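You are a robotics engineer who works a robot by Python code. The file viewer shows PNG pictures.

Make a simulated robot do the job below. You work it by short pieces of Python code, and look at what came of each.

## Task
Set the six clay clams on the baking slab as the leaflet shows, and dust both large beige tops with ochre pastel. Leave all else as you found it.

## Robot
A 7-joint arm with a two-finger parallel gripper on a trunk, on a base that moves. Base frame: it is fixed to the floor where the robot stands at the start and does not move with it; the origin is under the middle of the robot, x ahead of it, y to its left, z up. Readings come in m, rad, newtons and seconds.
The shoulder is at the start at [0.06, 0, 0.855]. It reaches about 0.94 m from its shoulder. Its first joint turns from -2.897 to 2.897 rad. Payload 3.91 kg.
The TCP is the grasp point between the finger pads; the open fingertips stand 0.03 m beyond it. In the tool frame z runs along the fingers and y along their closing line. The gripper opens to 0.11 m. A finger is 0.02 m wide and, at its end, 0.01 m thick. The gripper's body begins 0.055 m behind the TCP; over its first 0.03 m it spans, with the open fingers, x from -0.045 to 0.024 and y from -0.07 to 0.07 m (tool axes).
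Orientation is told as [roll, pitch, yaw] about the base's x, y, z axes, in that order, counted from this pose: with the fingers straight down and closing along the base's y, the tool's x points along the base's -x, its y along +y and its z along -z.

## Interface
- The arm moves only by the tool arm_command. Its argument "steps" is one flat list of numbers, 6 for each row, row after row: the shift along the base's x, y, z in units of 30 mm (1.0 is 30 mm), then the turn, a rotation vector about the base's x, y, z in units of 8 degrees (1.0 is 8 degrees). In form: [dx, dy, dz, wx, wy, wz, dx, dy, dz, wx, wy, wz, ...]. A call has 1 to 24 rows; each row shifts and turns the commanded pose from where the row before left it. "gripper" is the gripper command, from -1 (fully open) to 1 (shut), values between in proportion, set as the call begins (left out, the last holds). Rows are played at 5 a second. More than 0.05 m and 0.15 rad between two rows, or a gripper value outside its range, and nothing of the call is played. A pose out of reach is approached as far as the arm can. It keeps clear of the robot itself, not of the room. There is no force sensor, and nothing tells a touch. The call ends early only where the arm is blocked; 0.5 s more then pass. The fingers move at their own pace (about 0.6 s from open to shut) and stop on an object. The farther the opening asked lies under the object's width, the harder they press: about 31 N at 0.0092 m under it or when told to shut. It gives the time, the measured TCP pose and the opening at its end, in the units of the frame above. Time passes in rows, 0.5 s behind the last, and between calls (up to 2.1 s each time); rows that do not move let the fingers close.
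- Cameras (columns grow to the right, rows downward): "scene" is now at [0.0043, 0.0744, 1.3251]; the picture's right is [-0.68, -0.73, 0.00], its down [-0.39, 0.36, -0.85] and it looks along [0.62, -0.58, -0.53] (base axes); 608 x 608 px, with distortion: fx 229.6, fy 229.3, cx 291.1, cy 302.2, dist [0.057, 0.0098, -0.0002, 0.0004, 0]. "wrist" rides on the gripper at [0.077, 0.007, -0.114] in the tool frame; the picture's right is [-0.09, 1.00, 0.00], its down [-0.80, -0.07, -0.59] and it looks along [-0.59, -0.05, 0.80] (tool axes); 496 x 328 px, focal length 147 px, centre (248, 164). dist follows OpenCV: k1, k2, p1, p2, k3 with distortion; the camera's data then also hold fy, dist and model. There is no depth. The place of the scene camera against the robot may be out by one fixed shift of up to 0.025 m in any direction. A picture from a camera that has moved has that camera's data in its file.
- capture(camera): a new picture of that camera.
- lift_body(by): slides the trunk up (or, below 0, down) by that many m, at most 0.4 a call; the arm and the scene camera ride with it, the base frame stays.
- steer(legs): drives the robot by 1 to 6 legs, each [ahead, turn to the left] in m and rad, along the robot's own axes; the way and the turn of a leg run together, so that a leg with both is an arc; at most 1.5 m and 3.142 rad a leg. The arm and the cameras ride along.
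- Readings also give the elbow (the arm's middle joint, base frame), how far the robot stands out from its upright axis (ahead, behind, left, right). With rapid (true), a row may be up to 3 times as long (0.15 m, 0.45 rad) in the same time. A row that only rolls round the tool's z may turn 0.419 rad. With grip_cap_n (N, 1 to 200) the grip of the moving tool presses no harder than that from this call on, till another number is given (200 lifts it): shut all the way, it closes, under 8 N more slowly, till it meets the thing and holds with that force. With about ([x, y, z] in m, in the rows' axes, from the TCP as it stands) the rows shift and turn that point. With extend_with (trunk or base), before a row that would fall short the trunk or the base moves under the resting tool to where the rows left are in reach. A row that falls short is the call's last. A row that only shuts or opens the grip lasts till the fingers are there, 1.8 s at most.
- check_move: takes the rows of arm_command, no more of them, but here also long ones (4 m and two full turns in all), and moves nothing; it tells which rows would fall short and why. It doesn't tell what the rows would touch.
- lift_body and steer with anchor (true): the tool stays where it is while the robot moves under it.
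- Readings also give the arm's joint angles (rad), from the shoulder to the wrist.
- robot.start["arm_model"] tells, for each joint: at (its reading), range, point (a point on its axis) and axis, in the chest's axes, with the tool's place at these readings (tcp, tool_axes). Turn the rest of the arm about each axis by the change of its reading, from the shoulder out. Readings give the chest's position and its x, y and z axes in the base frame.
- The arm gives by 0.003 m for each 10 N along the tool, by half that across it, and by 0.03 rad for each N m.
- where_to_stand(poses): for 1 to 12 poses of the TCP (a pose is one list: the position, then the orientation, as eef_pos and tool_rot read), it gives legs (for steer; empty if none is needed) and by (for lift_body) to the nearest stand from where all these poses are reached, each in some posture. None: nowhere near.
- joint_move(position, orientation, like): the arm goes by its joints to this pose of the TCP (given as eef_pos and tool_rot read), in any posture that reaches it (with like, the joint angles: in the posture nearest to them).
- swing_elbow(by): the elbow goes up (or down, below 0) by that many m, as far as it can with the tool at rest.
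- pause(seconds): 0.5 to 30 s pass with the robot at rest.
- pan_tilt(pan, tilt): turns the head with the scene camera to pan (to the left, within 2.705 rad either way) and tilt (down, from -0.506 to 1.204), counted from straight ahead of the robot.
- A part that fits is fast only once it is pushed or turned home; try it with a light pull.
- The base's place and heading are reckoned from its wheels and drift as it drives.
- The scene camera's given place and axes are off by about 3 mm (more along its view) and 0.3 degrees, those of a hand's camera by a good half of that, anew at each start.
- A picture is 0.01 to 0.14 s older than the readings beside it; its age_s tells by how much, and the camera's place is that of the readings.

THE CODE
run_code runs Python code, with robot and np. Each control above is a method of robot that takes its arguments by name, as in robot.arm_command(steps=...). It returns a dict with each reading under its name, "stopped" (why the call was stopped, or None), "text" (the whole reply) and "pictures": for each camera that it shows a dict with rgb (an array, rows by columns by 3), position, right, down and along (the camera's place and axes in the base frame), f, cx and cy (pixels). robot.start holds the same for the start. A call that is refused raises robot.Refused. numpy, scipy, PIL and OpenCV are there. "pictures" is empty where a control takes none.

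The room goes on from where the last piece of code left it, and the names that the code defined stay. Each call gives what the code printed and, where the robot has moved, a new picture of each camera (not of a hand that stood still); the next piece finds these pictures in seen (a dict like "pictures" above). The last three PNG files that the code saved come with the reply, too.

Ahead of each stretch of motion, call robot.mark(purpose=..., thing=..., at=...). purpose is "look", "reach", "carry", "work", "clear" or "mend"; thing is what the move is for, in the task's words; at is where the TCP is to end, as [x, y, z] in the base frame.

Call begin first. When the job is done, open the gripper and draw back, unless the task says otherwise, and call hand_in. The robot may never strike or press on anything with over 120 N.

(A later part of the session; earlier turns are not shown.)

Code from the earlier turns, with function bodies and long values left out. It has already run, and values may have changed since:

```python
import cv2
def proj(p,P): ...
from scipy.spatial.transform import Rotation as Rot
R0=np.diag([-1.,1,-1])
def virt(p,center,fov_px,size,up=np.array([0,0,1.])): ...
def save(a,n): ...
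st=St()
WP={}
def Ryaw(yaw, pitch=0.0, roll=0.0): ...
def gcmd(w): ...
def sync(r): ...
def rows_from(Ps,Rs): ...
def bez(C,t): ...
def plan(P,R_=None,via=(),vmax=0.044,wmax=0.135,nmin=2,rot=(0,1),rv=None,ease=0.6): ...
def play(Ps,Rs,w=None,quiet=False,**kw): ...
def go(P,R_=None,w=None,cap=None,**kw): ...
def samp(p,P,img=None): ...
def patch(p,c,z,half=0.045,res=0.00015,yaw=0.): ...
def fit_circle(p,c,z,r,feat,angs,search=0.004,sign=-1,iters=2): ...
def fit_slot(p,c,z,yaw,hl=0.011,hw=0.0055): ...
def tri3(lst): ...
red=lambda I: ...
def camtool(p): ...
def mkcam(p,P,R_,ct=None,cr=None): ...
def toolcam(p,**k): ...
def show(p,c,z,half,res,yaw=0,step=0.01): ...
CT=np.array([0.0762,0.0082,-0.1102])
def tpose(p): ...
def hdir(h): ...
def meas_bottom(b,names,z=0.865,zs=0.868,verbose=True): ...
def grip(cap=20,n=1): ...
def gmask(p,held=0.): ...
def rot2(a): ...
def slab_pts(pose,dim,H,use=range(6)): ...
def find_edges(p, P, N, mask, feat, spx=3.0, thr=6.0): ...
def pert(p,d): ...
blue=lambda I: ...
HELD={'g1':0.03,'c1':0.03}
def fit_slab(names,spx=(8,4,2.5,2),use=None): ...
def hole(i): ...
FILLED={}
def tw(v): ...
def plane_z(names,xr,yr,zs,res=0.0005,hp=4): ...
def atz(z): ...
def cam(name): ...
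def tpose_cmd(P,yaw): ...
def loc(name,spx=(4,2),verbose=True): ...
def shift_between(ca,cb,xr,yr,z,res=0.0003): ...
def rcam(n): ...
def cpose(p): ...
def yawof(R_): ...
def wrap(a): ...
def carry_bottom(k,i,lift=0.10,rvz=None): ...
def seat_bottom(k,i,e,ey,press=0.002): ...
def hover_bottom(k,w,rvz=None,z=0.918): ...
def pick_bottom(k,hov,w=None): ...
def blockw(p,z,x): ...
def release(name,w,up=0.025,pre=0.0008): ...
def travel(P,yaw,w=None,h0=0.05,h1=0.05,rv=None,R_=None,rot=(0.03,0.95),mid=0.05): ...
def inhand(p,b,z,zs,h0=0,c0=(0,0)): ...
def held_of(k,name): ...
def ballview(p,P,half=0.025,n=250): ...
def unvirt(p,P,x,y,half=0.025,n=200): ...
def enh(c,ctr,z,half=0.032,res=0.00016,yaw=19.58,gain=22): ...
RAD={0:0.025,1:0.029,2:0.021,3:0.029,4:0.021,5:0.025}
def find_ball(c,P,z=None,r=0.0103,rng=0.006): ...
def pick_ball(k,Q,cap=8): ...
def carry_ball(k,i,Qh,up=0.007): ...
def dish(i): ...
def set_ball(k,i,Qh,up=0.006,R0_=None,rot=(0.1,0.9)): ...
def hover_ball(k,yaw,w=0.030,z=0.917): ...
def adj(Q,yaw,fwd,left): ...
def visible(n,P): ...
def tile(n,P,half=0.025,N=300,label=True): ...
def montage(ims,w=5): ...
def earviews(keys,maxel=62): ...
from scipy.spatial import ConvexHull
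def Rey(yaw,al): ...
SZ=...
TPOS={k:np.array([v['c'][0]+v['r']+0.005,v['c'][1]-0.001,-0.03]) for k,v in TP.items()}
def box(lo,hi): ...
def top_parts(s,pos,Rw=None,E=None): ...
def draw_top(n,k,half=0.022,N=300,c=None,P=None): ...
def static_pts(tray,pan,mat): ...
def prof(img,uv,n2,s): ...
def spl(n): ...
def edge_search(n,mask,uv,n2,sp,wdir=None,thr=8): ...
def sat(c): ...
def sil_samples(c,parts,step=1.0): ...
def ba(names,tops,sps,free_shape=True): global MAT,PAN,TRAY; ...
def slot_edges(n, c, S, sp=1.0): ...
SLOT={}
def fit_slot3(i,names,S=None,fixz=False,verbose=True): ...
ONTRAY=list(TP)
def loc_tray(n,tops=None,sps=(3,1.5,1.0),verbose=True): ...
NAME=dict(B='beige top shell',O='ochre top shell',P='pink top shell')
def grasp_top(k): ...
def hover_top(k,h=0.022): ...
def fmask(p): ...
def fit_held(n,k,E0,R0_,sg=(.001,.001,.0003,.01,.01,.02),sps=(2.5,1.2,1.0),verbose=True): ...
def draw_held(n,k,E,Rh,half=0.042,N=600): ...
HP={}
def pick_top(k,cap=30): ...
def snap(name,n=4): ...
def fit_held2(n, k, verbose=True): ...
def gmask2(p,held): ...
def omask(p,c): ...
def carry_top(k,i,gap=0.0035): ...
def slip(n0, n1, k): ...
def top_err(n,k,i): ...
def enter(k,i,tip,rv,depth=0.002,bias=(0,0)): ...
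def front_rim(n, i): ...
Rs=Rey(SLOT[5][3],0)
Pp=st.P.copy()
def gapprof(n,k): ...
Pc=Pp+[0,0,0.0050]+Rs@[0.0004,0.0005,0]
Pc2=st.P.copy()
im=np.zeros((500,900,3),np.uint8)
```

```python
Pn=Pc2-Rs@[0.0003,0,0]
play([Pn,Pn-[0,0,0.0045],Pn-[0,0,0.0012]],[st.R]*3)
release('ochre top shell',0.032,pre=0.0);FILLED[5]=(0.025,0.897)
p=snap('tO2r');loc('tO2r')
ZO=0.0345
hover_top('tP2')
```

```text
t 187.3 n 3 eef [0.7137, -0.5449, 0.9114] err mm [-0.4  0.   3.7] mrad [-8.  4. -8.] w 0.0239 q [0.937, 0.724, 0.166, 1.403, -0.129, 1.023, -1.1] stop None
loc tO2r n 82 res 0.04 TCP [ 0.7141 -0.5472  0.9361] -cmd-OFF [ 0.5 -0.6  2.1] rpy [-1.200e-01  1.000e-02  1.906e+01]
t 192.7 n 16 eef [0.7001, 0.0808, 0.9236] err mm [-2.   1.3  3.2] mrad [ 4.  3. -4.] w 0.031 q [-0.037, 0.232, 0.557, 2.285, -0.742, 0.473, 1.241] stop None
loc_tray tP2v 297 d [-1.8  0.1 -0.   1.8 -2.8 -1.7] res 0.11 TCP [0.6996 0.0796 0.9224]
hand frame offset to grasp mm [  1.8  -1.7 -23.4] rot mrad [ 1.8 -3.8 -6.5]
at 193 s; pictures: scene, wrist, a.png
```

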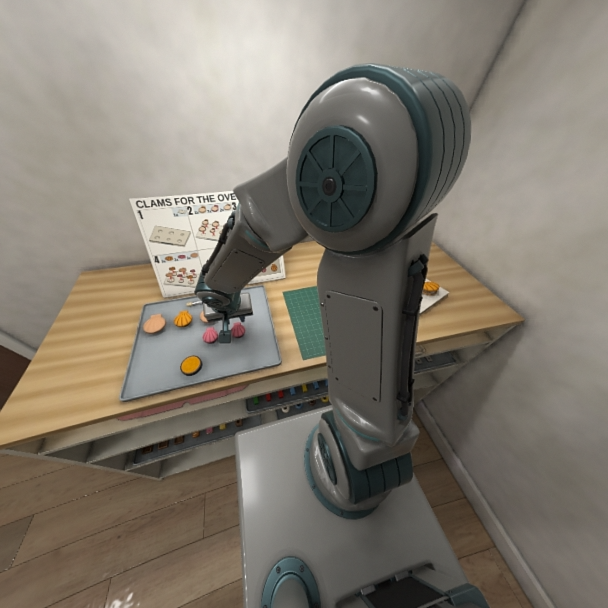

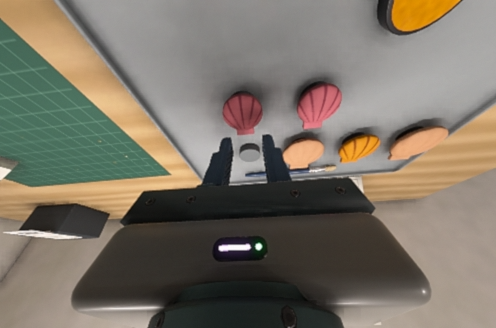

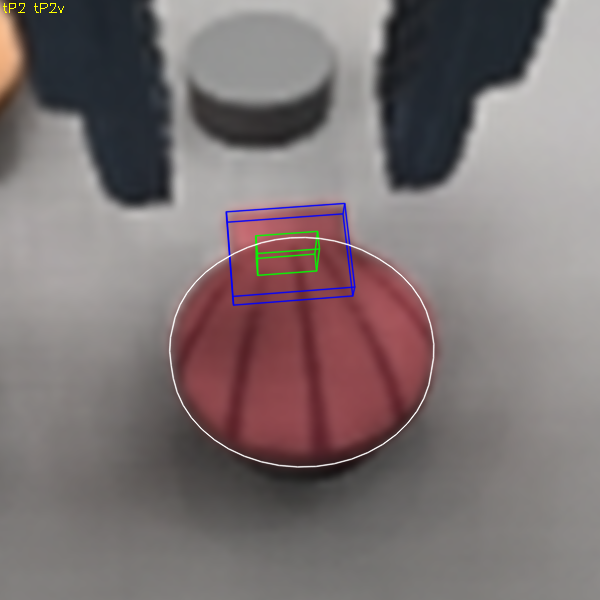

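```python
def pick_top(k,cap=30):
    G,Re=grasp_top(k);d=G-WP[k+'v']['Pt'];assert np.abs((Re.T@d)[:2]).max()<0.005
    go(st.P+d,via=[st.P+d+0.013*Re[:,2]],vmax=0.011);p=snap(k+'o');Pt,Rt=loc_tray(k+'o');e=Re.T@(Pt-G);print('at grasp, hand frame mm',np.round(e*1000,1))
    if abs(e[2])>0.0008 or abs(e[1])>0.0014 or e[0]<-0.0011:
        play([st.P-Re@e],[st.R]);p=snap(k+'o');Pt,Rt=loc_tray(k+'o');e=Re.T@(Pt-G);print('at grasp, hand frame mm',np.round(e*1000,1))
    r=grip(cap);ONTRAY.remove(k);HELD[k+'g']=0.065;p=snap(k+'g');Pt,Rt=loc_tray(k+'g');H=Rt@R0;s=SZ[k[1]]
    E0=H.T@(np.r_[TPOS[k][:2],s[0]]-Pt);Rh=H.T@Re;rv=Rot.from_matrix(Rh).as_rotvec(degrees=True);print('predicted in hand',np.round(E0*1000,2),np.round(rv,2),'w',r['grip_width'])
    eg=E0+Rh@[s[2],0,s[4]];print('   predicted ear edge',np.round((-CT[0]+(eg[0]+CT[0])*(0.1102+0.0297)/(0.1102-eg[2]))*1000,2));slip(k+'o',k+'g',k)
    HP[k]=(E0*[1,0,1]+[0,-0.0001,0],Rot.from_rotvec([0,rv[1],0.4],degrees=True).as_matrix())
    assert abs(r['grip_width']-2*s[3]+0.0008)<0.0012
pick_top('tP2')
Ew,tip,rv,_,_=carry_top('tP2',4)
for i in (3,0,1,2): fit_slot3(i,['tP2h'],SLOT[i],True)
fit_slot3(4,['tO2h','tO2r'],SLOT[4],True)
```

```text
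t 193.6 n 3 eef [0.7111, 0.077, 0.9] err mm [-0.5 -0.3  1.1] mrad [ 4.  3. -4.] w 0.031 q [-0.08, 0.295, 0.494, 2.279, -0.846, 0.433, 1.325] stop None
loc_tray tP2o 271 d [-1.3 -0.2 -0.4  1.1 -2.6 -1.1] res 0.13 TCP [0.7107 0.0769 0.9006]
at grasp, hand frame mm [ 1.4 -0.4 -0.8]
t 194.4 n 1 eef [0.7111, 0.0782, 0.9003] err mm [1.  0.5 1.1] mrad [ 2.  5. -8.] w 0.031 q [-0.084, 0.291, 0.494, 2.283, -0.848, 0.431, 1.33] stop None
loc_tray tP2o 272 d [-1.2 -0.5 -0.8  1.6 -2.2 -0.5] res 0.13 TCP [0.7092 0.0769 0.9007]
at grasp, hand frame mm [-0.  -0.5 -0.3]
t 195.0 n 1 eef [0.7111, 0.0783, 0.9002] err mm [1.  0.6 1. ] mrad [ 2.  5. -8.] w 0.0199 q [-0.084, 0.293, 0.492, 2.283, -0.85, 0.431, 1.33] stop None
loc_tray tP2g 211 d [-1.2 -0.6 -0.9  1.7 -2.3 -0.8] res 0.13 TCP [0.7092 0.0769 0.9005]
predicted in hand [ -6.52   0.38 -34.03] [-0.15  0.16  0.4 ] w 0.0199
   predicted ear edge -1.76
   ear edge mm [[-2.05, -2.0], [-2.05, -2.05]] face shift fwd,left mm [ 0.03 -0.08] turn -0.34 cc 0.96
t 198.9 n 17 eef [0.6805, -0.4651, 0.9238] err mm [-1.4  1.4  3.4] mrad [-5.  3. -6.] w 0.0199 q [0.929, 0.522, 0.197, 1.733, -0.127, 0.897, -1.033] stop None
loc tP2h n 77 res 0.12 TCP [ 0.6814 -0.4672  0.9234] -cmd-OFF [-0.1  1.   1.6] rpy [-0.09  0.04 19.15]
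   ear edge mm [[-2.05, -2.05], [-2.25, -2.3]] face shift fwd,left mm [-0.13  0.09] turn 0.18 cc 0.86
   slot frame: root [ 0.03  1.49 14.94] tip [-0.01  1.47  4.45] rot [-0.09  0.21 -0.57]
3 ['tP2h'] rel [33.44 -0.92] z 0.8745 yaw 19.1 size [ 4.4 12.6]
4 ['tO2h', 'tO2r'] rel [24.32 -0.41] z 0.8744 yaw 19.7 size [ 4.5 12.5]
at 199 s; pictures: scene, wrist, a.png
```

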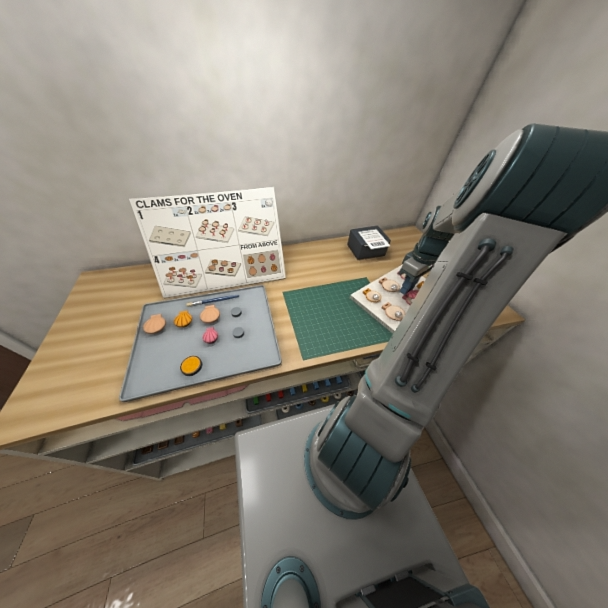

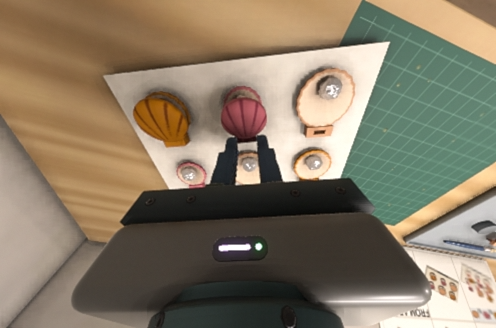

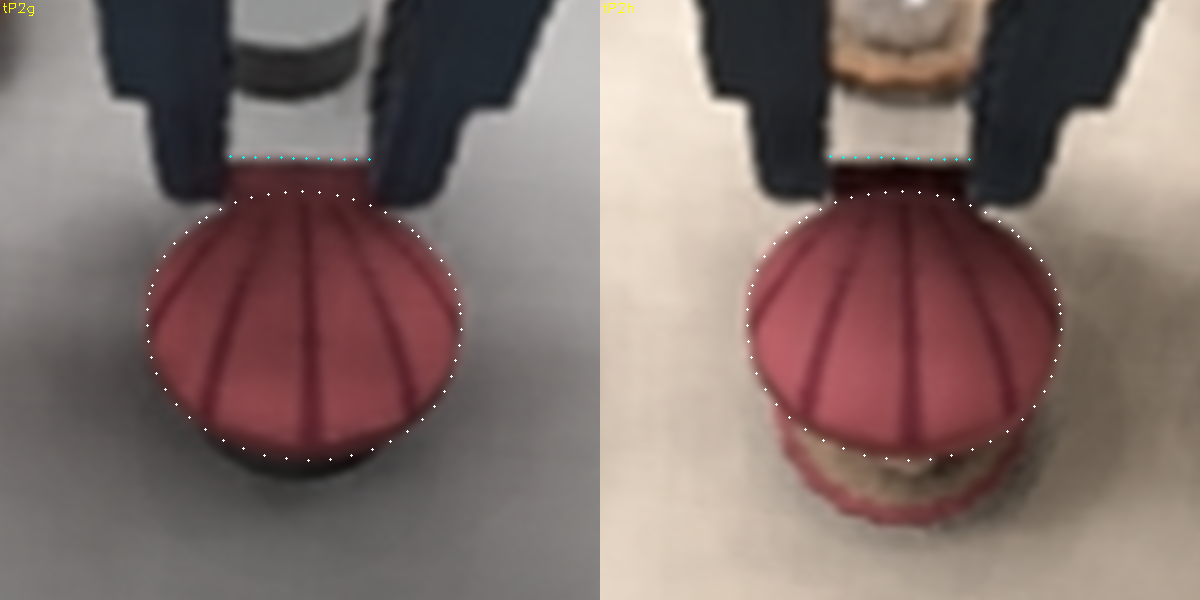

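```python
def approach(k,i,tip,rv,bias=(0,0),gap=0.0013):
    Rs=Rey(SLOT[i][3],0);P0=st.P-Rs@[tip[0]-bias[0],0.75*(tip[1]-bias[1]),0];Rg=Rot.from_rotvec([0,0,-rv[2]],degrees=True).as_matrix()@st.R
    play([P0-[0,0,tip[2]-gap]],[Rg]);HELD[k+'a']=0.065;snap(k+'a');return top_err(k+'a',k,i)
def enter(k,i,tip,rv,depth=0.002,bias=(0,0)):
    Rs=Rey(SLOT[i][3],0);P0=st.P-Rs@[tip[0]-bias[0],tip[1]-bias[1],0]
    robot.mark(purpose="work", thing="fit "+NAME[k[1]]+" into its slot", at=[float(x) for x in P0-[0,0,tip[2]+0.0105]])
    play([P0-[0,0,0.3*tip[2]],P0-[0,0,tip[2]+depth]],[st.R]*2)
    HELD[k+'e']=0.065;p=snap(k+'e');res=top_err(k+'e',k,i);print('   front rim',front_rim(k+'a',i),front_rim(k+'e',i))
    save(np.hstack([draw_held(k+'a',k,None,None,half=0.046),draw_held(k+'e',k,None,None,half=0.046)]),'a.png');return res
bias=(0.0003,-0.0001)
Ew,tip,rv,_,_=approach('tP2',4,tip,rv,bias)
assert np.abs(tip[:2]-bias).max()<0.0008
Ew,tip,rv,_,_=enter('tP2',4,tip,rv,bias=bias)
```

```text
t 199.5 n 1 eef [0.6812, -0.4678, 0.9174] err mm [-1.4 -0.3  0.1] mrad [-4.  4. -5.] w 0.0199 q [0.93, 0.532, 0.199, 1.728, -0.129, 0.894, -1.044] stop None
loc tP2a n 76 res 0.05 TCP [ 0.6821 -0.4693  0.9194] -cmd-OFF [-0.1 -0.1  0.8] rpy [-1.000e-02  9.000e-02  1.969e+01]
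   ear edge mm [[-2.05, -2.05], [-2.2, -2.25]] face shift fwd,left mm [-0.02  0.07] turn 0.15 cc 0.89
   slot frame: root [-0.04 -0.7  10.98] tip [-0.09 -0.7   0.48] rot [-0.01  0.25 -0.03]
t 200.2 n 2 eef [0.6823, -0.4677, 0.9155] err mm [-0.4 -0.9  0.7] mrad [-4.  4. -7.] w 0.0199 q [0.929, 0.534, 0.197, 1.733, -0.131, 0.887, -1.04] stop None
loc tP2e n 75 res 0.08 TCP [ 0.6825 -0.4682  0.9174] -cmd-OFF [0.2 0.3 1.3] rpy [-0.07  0.03 19.65]
   ear edge mm [[-2.05, -2.05], [-2.2, -2.25]] face shift fwd,left mm [0.03 0.06] turn 0.13 cc 0.91
   slot frame: root [0.73 0.17 8.96] tip [ 0.69  0.16 -1.54] rot [-0.07  0.2  -0.07]
   front rim 0.8 0.5
at 200 s; pictures: scene, wrist, a.png
```

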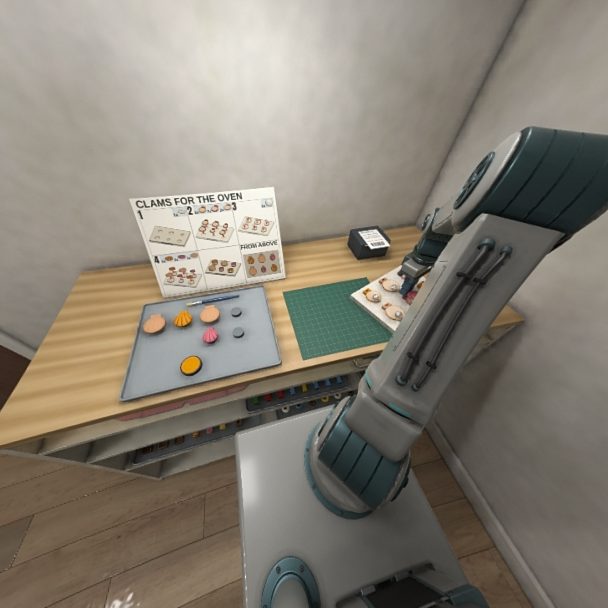

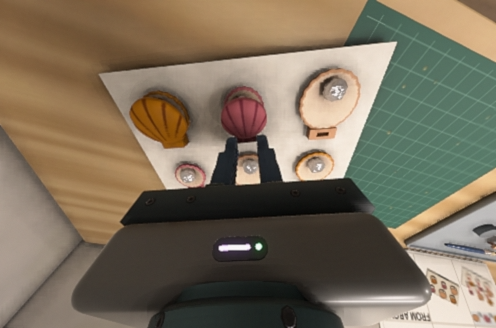

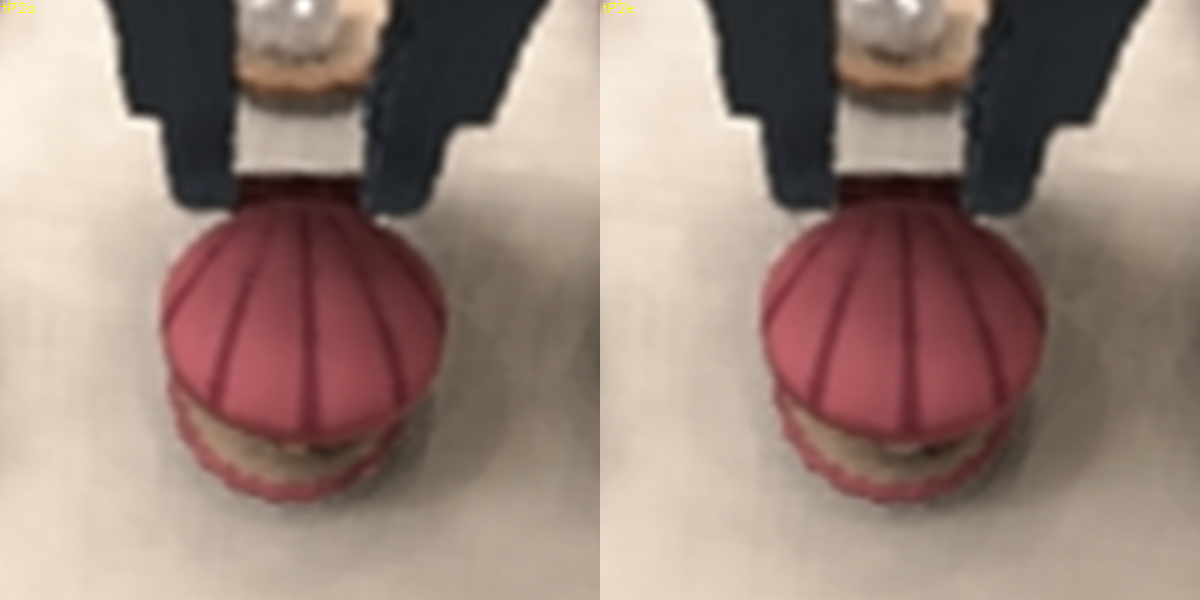

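```python
def press(k,i,Ew,over,bias=(0,0)):
    Rs=Rey(SLOT[i][3],0);P0=st.P-Rs@[0.6*(Ew[0]-bias[0]),0.6*(Ew[1]-bias[1]),0]
    play([P0-[0,0,0.5*Ew[2]],P0-[0,0,Ew[2]],P0-[0,0,Ew[2]+0.6*over],P0-[0,0,Ew[2]+over]],[st.R]*4)
    HELD[k+'p']=0.065;p=snap(k+'p');res=top_err(k+'p',k,i);print('   front rim',front_rim(k+'p',i));return res
def pull(k,i,over,up=0.003):
    play([st.P+[0,0,over*0.8],st.P+[0,0,over+up]],[st.R]*2)
    HELD[k+'u']=0.065;p=snap(k+'u');res=top_err(k+'u',k,i);print('   front rim',front_rim(k+'u',i))
    im=np.zeros((500,900,3),np.uint8)
    for n,col in ((k+'e',(255,255,255)),(k+'p',(255,0,0)),(k+'u',(0,255,0))):
        F=gapprof(n,k)
        for ch in(0,1): cv2.polylines(im,[np.c_[np.arange(301)*3,500-F[:,ch]*2].astype(np.int32)],False,col,1)
    save(im,'b.png');save(np.hstack([draw_held(n,k,None,None,half=0.046) for n in(k+'p',k+'u')]),'a.png');return res
rp=press('tP2',4,Ew,0.008,bias)
ru=pull('tP2',4,0.008)
```

```text
t 201.2 n 4 eef [0.6818, -0.4664, 0.9103] err mm [-0.7  0.6 12.4] mrad [-11.   3.  -8.] w 0.0199 q [0.925, 0.546, 0.194, 1.738, -0.136, 0.862, -1.037] stop None
loc tP2p n 61 res 0.11 TCP [ 0.682  -0.4678  0.9078] -cmd-OFF [-0.2  0.9  8.7] rpy [-0.2   0.02 19.7 ]
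   ear edge mm [[-2.05, -2.05], [-2.05, -2.2]] face shift fwd,left mm [ 0.18 -0.01] turn 0.13 cc 0.9
   slot frame: root [ 0.34  0.59 -0.61] tip [  0.31   0.55 -11.11] rot [-0.2   0.19 -0.02]
   front rim 0.9
t 202.2 n 2 eef [0.6813, -0.4668, 0.9086] err mm [-1.2  0.2 -0.3] mrad [-5.  4. -8.] w 0.0199 q [0.927, 0.541, 0.195, 1.737, -0.133, 0.874, -1.04] stop None
loc tP2u n 73 res 0.12 TCP [ 0.6822 -0.4683  0.9113] -cmd-OFF [0.1 0.4 1.1] rpy [-0.03  0.03 19.64]
   ear edge mm [[-2.05, -2.05], [-2.05, -2.2]] face shift fwd,left mm [ 0.23 -0.02] turn 0.11 cc 0.91
   slot frame: root [0.42 0.15 2.87] tip [ 0.38  0.14 -7.63] rot [-0.03  0.19 -0.08]
   front rim 0.6
at 202 s; pictures: scene, wrist, b.png, a.png
```

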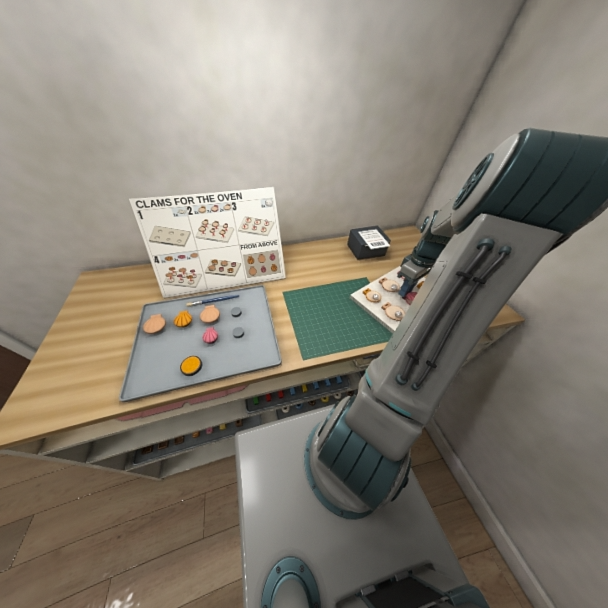

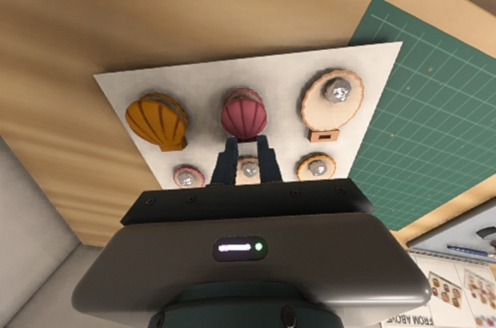

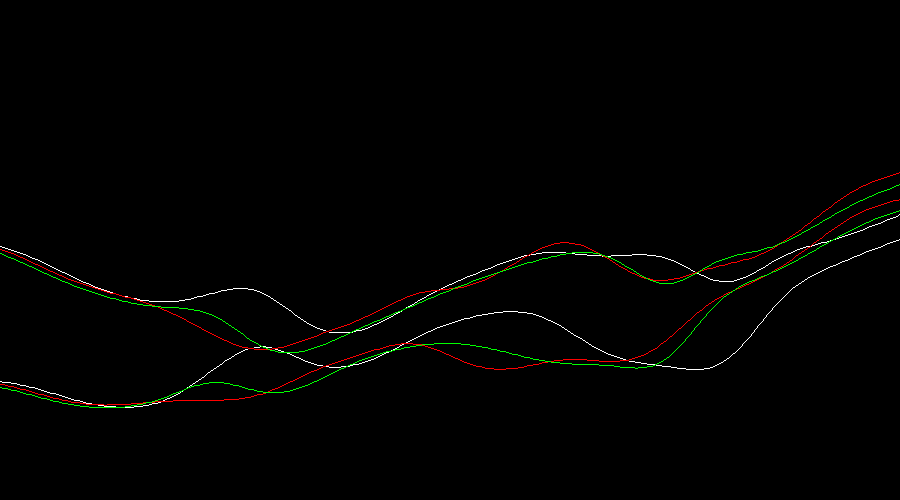

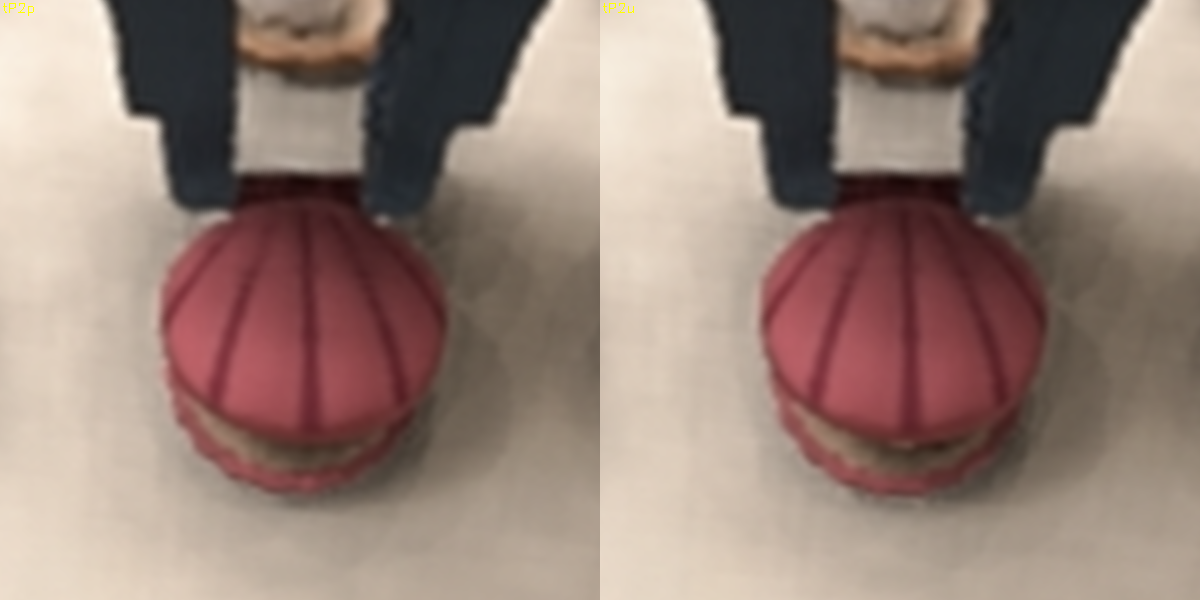

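```python
Pu=st.P.copy()
play([Pu-[0,0,0.0035],Pu-[0,0,0.0075],Pu-[0,0,0.004]],[st.R]*3)
release('pink top shell',0.028,pre=0.0);FILLED[4]=(0.021,0.897)
p=snap('tP2r');loc('tP2r')
save(np.hstack([tile_ for tile_ in [virt(WP[n]['cam2'],[*(hole(5)+0.012*hdir(19.58)),0.878],1700,(700,600)) for n in('tP2p','tP2r')]]),'b.png')
hover_top('tB2')
```

```text
t 203.1 n 3 eef [0.6827, -0.4665, 0.9088] err mm [0.2 0.5 3.9] mrad [-8.  5. -8.] w 0.0199 q [0.923, 0.545, 0.194, 1.738, -0.134, 0.869, -1.037] stop None
loc tP2r n 80 res 0.11 TCP [ 0.6812 -0.4691  0.9318] -cmd-OFF [-1.  -0.3  0.7] rpy [-0.09  0.08 19.66]
t 208.7 n 17 eef [0.7975, 0.1542, 0.9232] err mm [-1.4  0.2  1.9] mrad [-3.  9. -1.] w 0.0389 q [-0.278, 0.503, 0.353, 1.805, -0.447, 0.721, 0.908] stop None
loc_tray tB2v 318 d [0.2 0.6 0.5 0.  5.  2.6] res 0.14 TCP [0.7983 0.1545 0.9234]
hand frame offset to grasp mm [  0.1  -2.2 -22.8] rot mrad [-0.5  5.7  1.2]
at 209 s; pictures: scene, wrist, b.png, a.png
```

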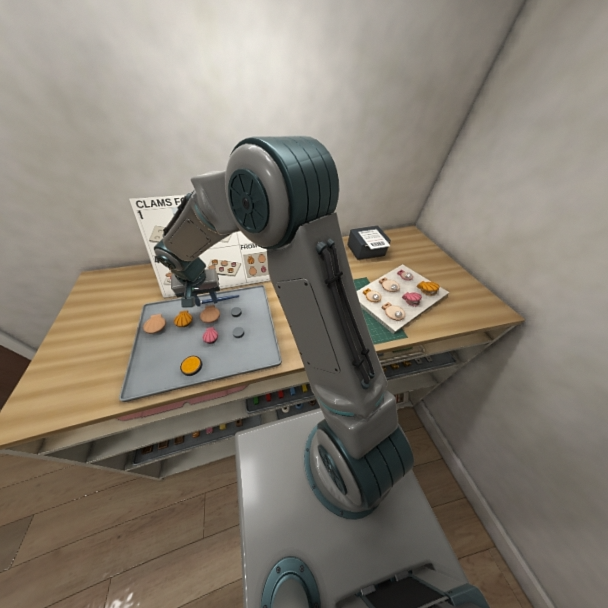

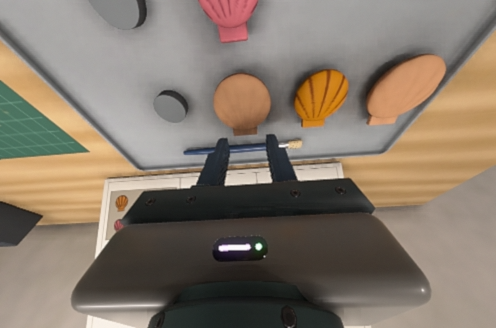

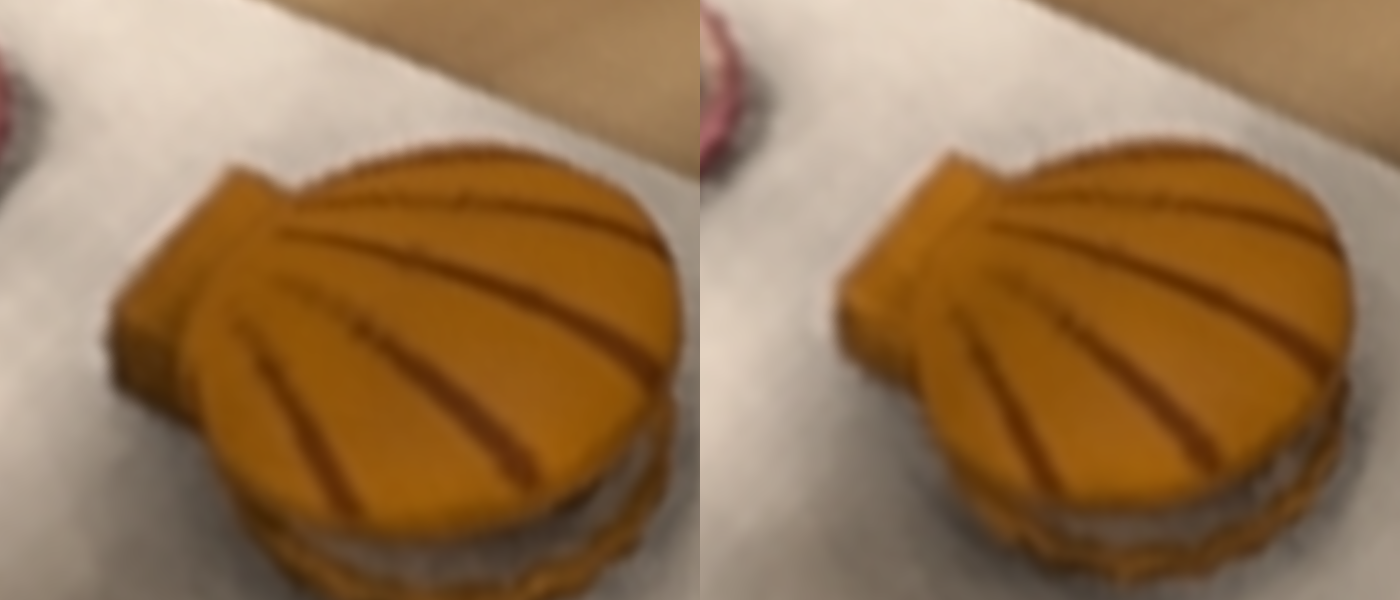

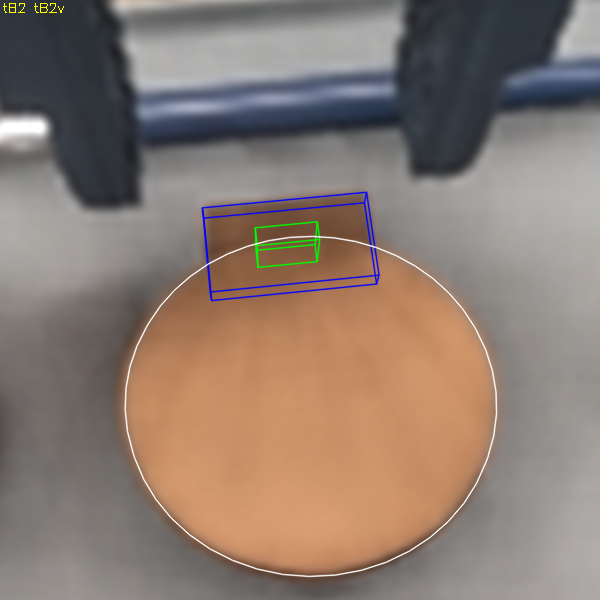

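```python
pick_top('tB2')
Ew,tip,rv,_,_=carry_top('tB2',3)
fit_slot3(3,['tP2u','tP2r'],SLOT[3],True)
for i in (0,1,2): fit_slot3(i,['tB2h'],SLOT[i],True)
```

```text
t 209.7 n 3 eef [0.8044, 0.1534, 0.902] err mm [0.4 1.8 2.9] mrad [-1.  8. -8.] w 0.0389 q [-0.291, 0.543, 0.326, 1.812, -0.471, 0.675, 0.93] stop None
loc_tray tB2o 319 d [ 0.5  0.9 -0.2 -0.8  4.3 -1.4] res 0.15 TCP [0.8033 0.152  0.9004]
at grasp, hand frame mm [-0.2 -0.1 -0.7]
t 210.3 n 1 eef [0.802, 0.1522, 0.9007] err mm [-2.   0.6  1.6] mrad [-1.  8. -8.] w 0.0279 q [-0.29, 0.541, 0.326, 1.813, -0.471, 0.674, 0.93] stop None
loc_tray tB2g 241 d [ 0.1  0.7  0.1 -1.2  3.3 -0.1] res 0.15 TCP [0.8031 0.1512 0.9003]
predicted in hand [ -4.28   0.97 -33.76] [ 0.16 -0.22  0.32] w 0.0279
   predicted ear edge 0.34
   ear edge mm [[0.2, 0.35], [0.25, 0.3]] face shift fwd,left mm [0.09 0.23] turn 0.11 cc 0.96
t 214.1 n 17 eef [0.6581, -0.3833, 0.9215] err mm [-1.7  0.9  1.2] mrad [-6.  2. -3.] w 0.0279 q [0.833, 0.365, 0.168, 1.998, -0.082, 0.782, -0.972] stop None
loc tB2h n 70 res 0.01 TCP [ 0.6581 -0.3857  0.9224] -cmd-OFF [-1.3  0.2  0.8] rpy [-0.09 -0.07 19.02]
   ear edge mm [[0.25, 0.3], [0.2, 0.25]] face shift fwd,left mm [0.36 0.61] turn -4.49 cc 0.56
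   slot frame: root [-1.41  1.1  14.12] tip [-1.35  1.08  3.62] rot [-0.09 -0.29 -0.42]
3 ['tP2u', 'tP2r'] rel [33.51 -0.94] z 0.8745 yaw 19.8 size [ 4.3 12.6]
at 214 s; pictures: scene, wrist, a.png
```

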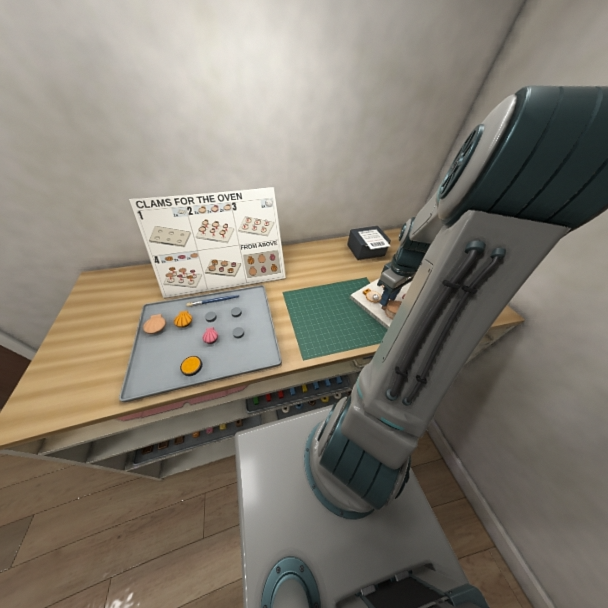

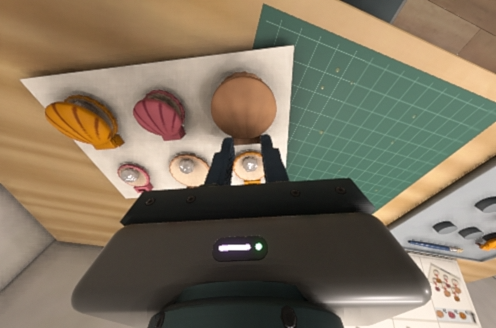

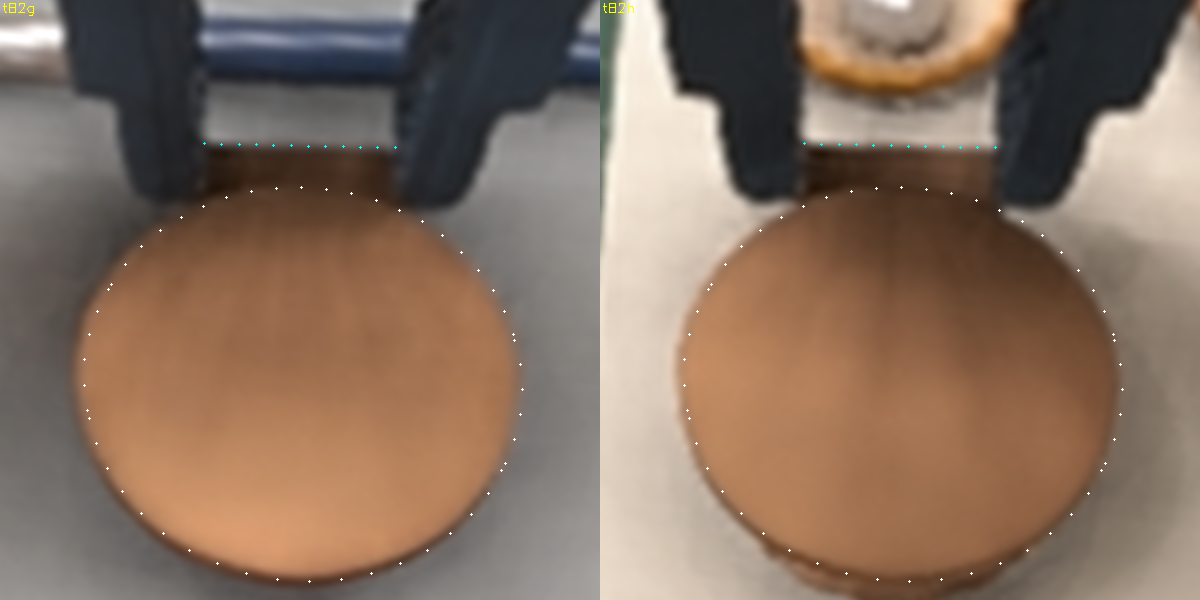

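```python
def approach(k,i,tip,rv,bias=(0,0),gap=0.0018):
    Rs=Rey(SLOT[i][3],0);P0=st.P-Rs@[0.9*(tip[0]-bias[0]),0.6*(tip[1]-bias[1]),0];Rg=Rot.from_rotvec([0,0,-rv[2]],degrees=True).as_matrix()@st.R
    play([P0-[0,0,tip[2]-gap]],[Rg]);HELD[k+'a']=0.065;snap(k+'a');return top_err(k+'a',k,i)
def enter(k,i,tip,rv,depth=0.0022,bias=(0,0)):
    Rs=Rey(SLOT[i][3],0);P0=st.P-0.7*(Rs@[tip[0]-bias[0],tip[1]-bias[1],0])
    robot.mark(purpose="work", thing="fit "+NAME[k[1]]+" into its slot", at=[float(x) for x in P0-[0,0,tip[2]+0.0105]])
    play([P0-[0,0,0.3*tip[2]],P0-[0,0,tip[2]+depth]],[st.R]*2)
    HELD[k+'e']=0.065;p=snap(k+'e');res=top_err(k+'e',k,i)
    save(np.hstack([draw_held(k+'a',k,None,None,half=0.05),draw_held(k+'e',k,None,None,half=0.05)]),'a.png');return res
bias=(0.0002,-0.0002)
Ew,tip,rv,_,_=approach('tB2',3,tip,rv,bias)
assert np.abs(tip[:2]-bias).max()<0.001
Ew,tip,rv,_,_=enter('tB2',3,tip,rv,bias=bias)
```

```text
t 214.6 n 1 eef [0.6605, -0.3841, 0.92] err mm [-0.9  0.3  1.5] mrad [-6. -1. -0.] w 0.0279 q [0.831, 0.37, 0.169, 1.993, -0.084, 0.782, -0.977] stop None
loc tB2a n 69 res 0.11 TCP [ 0.6602 -0.3861  0.9215] -cmd-OFF [-0.8  0.   1.7] rpy [-0.13 -0.07 19.56]
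   ear edge mm [[0.25, 0.3], [0.25, 0.3]] face shift fwd,left mm [0.13 0.49] turn -2.85 cc 0.64
   slot frame: root [ 0.49 -0.07 13.19] tip [ 0.54 -0.1   2.68] rot [-0.13 -0.29  0.12]
t 215.4 n 2 eef [0.6602, -0.3845, 0.9152] err mm [-1.   0.1  1.6] mrad [-5.  1. -4.] w 0.0279 q [0.831, 0.379, 0.168, 1.997, -0.087, 0.768, -0.976] stop None
loc tB2e n 69 res 0.11 TCP [ 0.66   -0.3862  0.9159] -cmd-OFF [-0.7  0.   1. ] rpy [-0.09 -0.06 19.52]
   ear edge mm [[0.25, 0.3], [0.25, 0.35]] face shift fwd,left mm [0.12 0.39] turn -2.04 cc 0.7
   slot frame: root [ 0.28 -0.11  7.58] tip [ 0.34 -0.12 -2.93] rot [-0.09 -0.28  0.07]
at 215 s; pictures: scene, wrist, a.png
```

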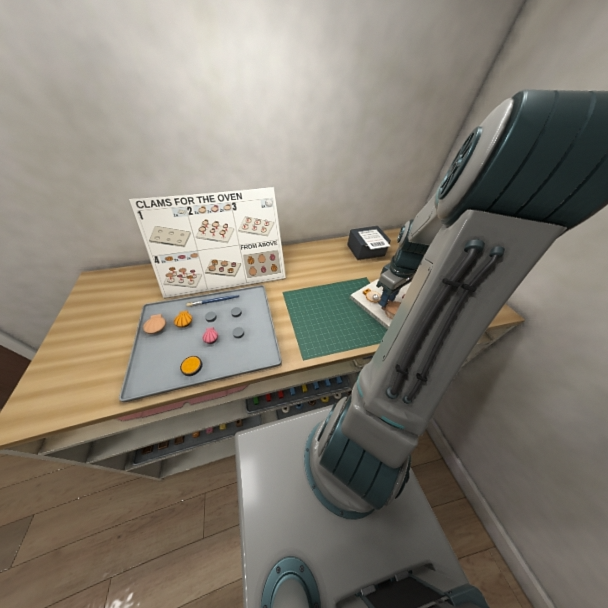

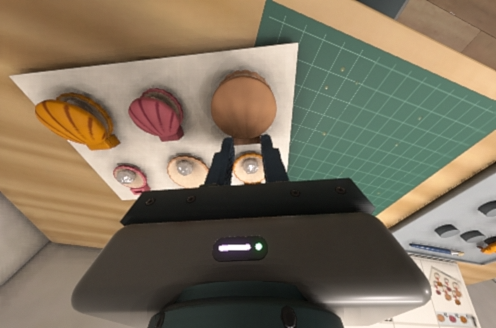

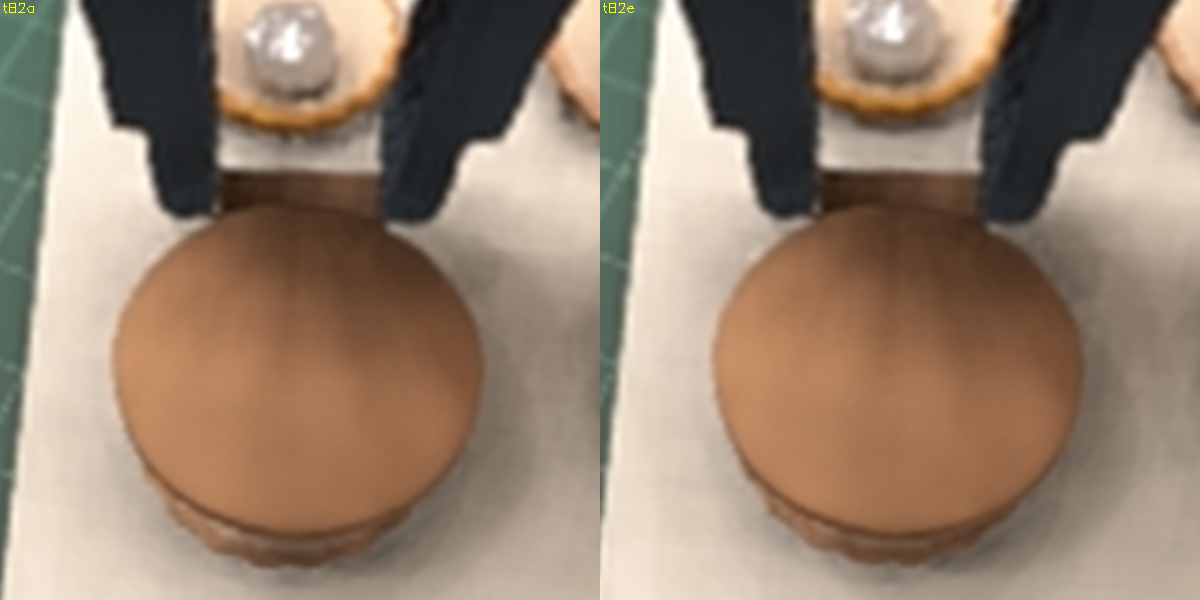

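```python
def finish(k,i,Ew,bias,over=0.006):
    rp=press(k,i,Ew,over,bias);assert rp[0][2]<0.0005,'not home'
    robot.mark(purpose="clear", thing=NAME[k[1]], at=[float(x) for x in st.P+[0,0,0.03]])
    play([st.P+[0,0,over+rp[0][2]-0.0006]],[st.R],quiet=True)
    release(NAME[k[1]],2*SZ[k[1]][3]+0.008,pre=0.0);FILLED[i]=(RAD[i],0.897)
    p=snap(k+'r');loc(k+'r');save(np.hstack([draw_held(k+'p',k,None,None,half=0.05),draw_held(k+'r',k,None,None,half=0.05)]),'b.png')
finish('tB2',3,Ew,bias)
hover_top('tO1')
```

```text
t 216.4 n 4 eef [0.6607, -0.3843, 0.91] err mm [-0.4  0.3 10. ] mrad [-8. -1. -1.] w 0.0279 q [0.826, 0.393, 0.164, 2.0, -0.093, 0.75, -0.969] stop None
loc tB2p n 63 res 0.08 TCP [ 0.6602 -0.3864  0.91  ] -cmd-OFF [-0.5 -0.1  8.7] rpy [-0.17 -0.06 19.48]
   ear edge mm [[0.25, 0.3], [0.3, 0.4]] face shift fwd,left mm [ 0.11 -0.15] turn 0.43 cc 0.76
   slot frame: root [ 0.4  -0.41  1.74] tip [ 0.45 -0.44 -8.77] rot [-0.17 -0.29  0.03]
   front rim -0.8
Traceback (most recent call last):
  File "code75", line 7, in <module>
    finish('tB2',3,Ew,bias)
    ~~~~~~^^^^^^^^^^^^^^^^^
  File "code75", line 2, in finish
    rp=press(k,i,Ew,over,bias);assert rp[0][2]<0.0005,'not home'
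                                      ^^^^^^^^^^^^^^^
AssertionError: not home
at 216 s; pictures: scene, wrist
```

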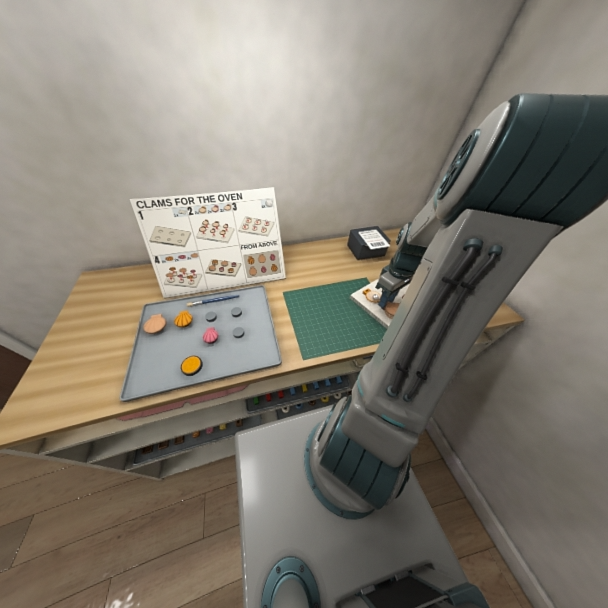

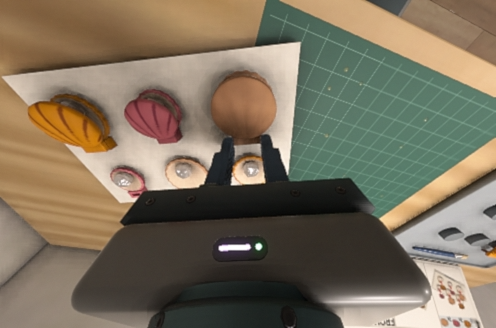

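```python
im=np.zeros((500,900,3),np.uint8)
for n,col in (('tB2a',(0,255,0)),('tB2e',(255,255,255)),('tB2p',(255,0,0))):
    F=gapprof(n,'tB2')
    for ch in(0,2): cv2.polylines(im,[np.c_[np.arange(301)*3,500-F[:,ch]*2].astype(np.int32)],False,col,1)
save(np.vstack([np.hstack([draw_held(n,'tB2',None,None,half=0.05) for n in('tB2e','tB2p')]),np.pad(im,((0,0),(0,300),(0,0)))]),'a.png')
def draw_model(n,k,E,Rw,half=0.04,N=500,P=None,ball=None):
    c=WP[n]['cam2'];ear,ton,shell=top_parts(SZ[k[1]],[0,0,0],Rw,E);P=E+Rw@[-0.022,0,0.003] if P is None else P
    o=c['position'];a=P-o;dist=np.linalg.norm(a);a=a/dist;f=dist*N/(2*half);im=virt(c,P,f,(N,N)).copy()
    r_=np.cross(a,[0,0,1.]);r_/=np.linalg.norm(r_);vc=dict(position=o,along=a,right=r_,down=np.cross(a,r_),f=f,cx=N/2,cy=N/2)
    uv=proj(vc,ear)
    for i,j in ((5,7),(1,5),(3,7),(4,5),(6,7),(0,4),(2,6)): cv2.line(im,tuple(np.round(uv[i]*16).astype(int)),tuple(np.round(uv[j]*16).astype(int)),(0,0,255),1,cv2.LINE_AA,4)
    uv=proj(vc,shell)
    for v in ConvexHull(uv).vertices: cv2.circle(im,tuple(np.round(uv[v]).astype(int)),1,(255,255,255),-1)
    cv2.putText(im,n,(2,12),0,.45,(255,255,0),1);return im
save(np.vstack([np.hstack([draw_model(n,k,SLOT[i][:3],Rey(SLOT[i][3],0)) for n in ns]) for k,i,ns in(('tO2',5,['tP2p','tB2h','tB2p']),('tP2',4,['tP2r','tB2h','tB2p']))]),'b.png')
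```

```text
at 216 s; pictures: a.png, b.png
```

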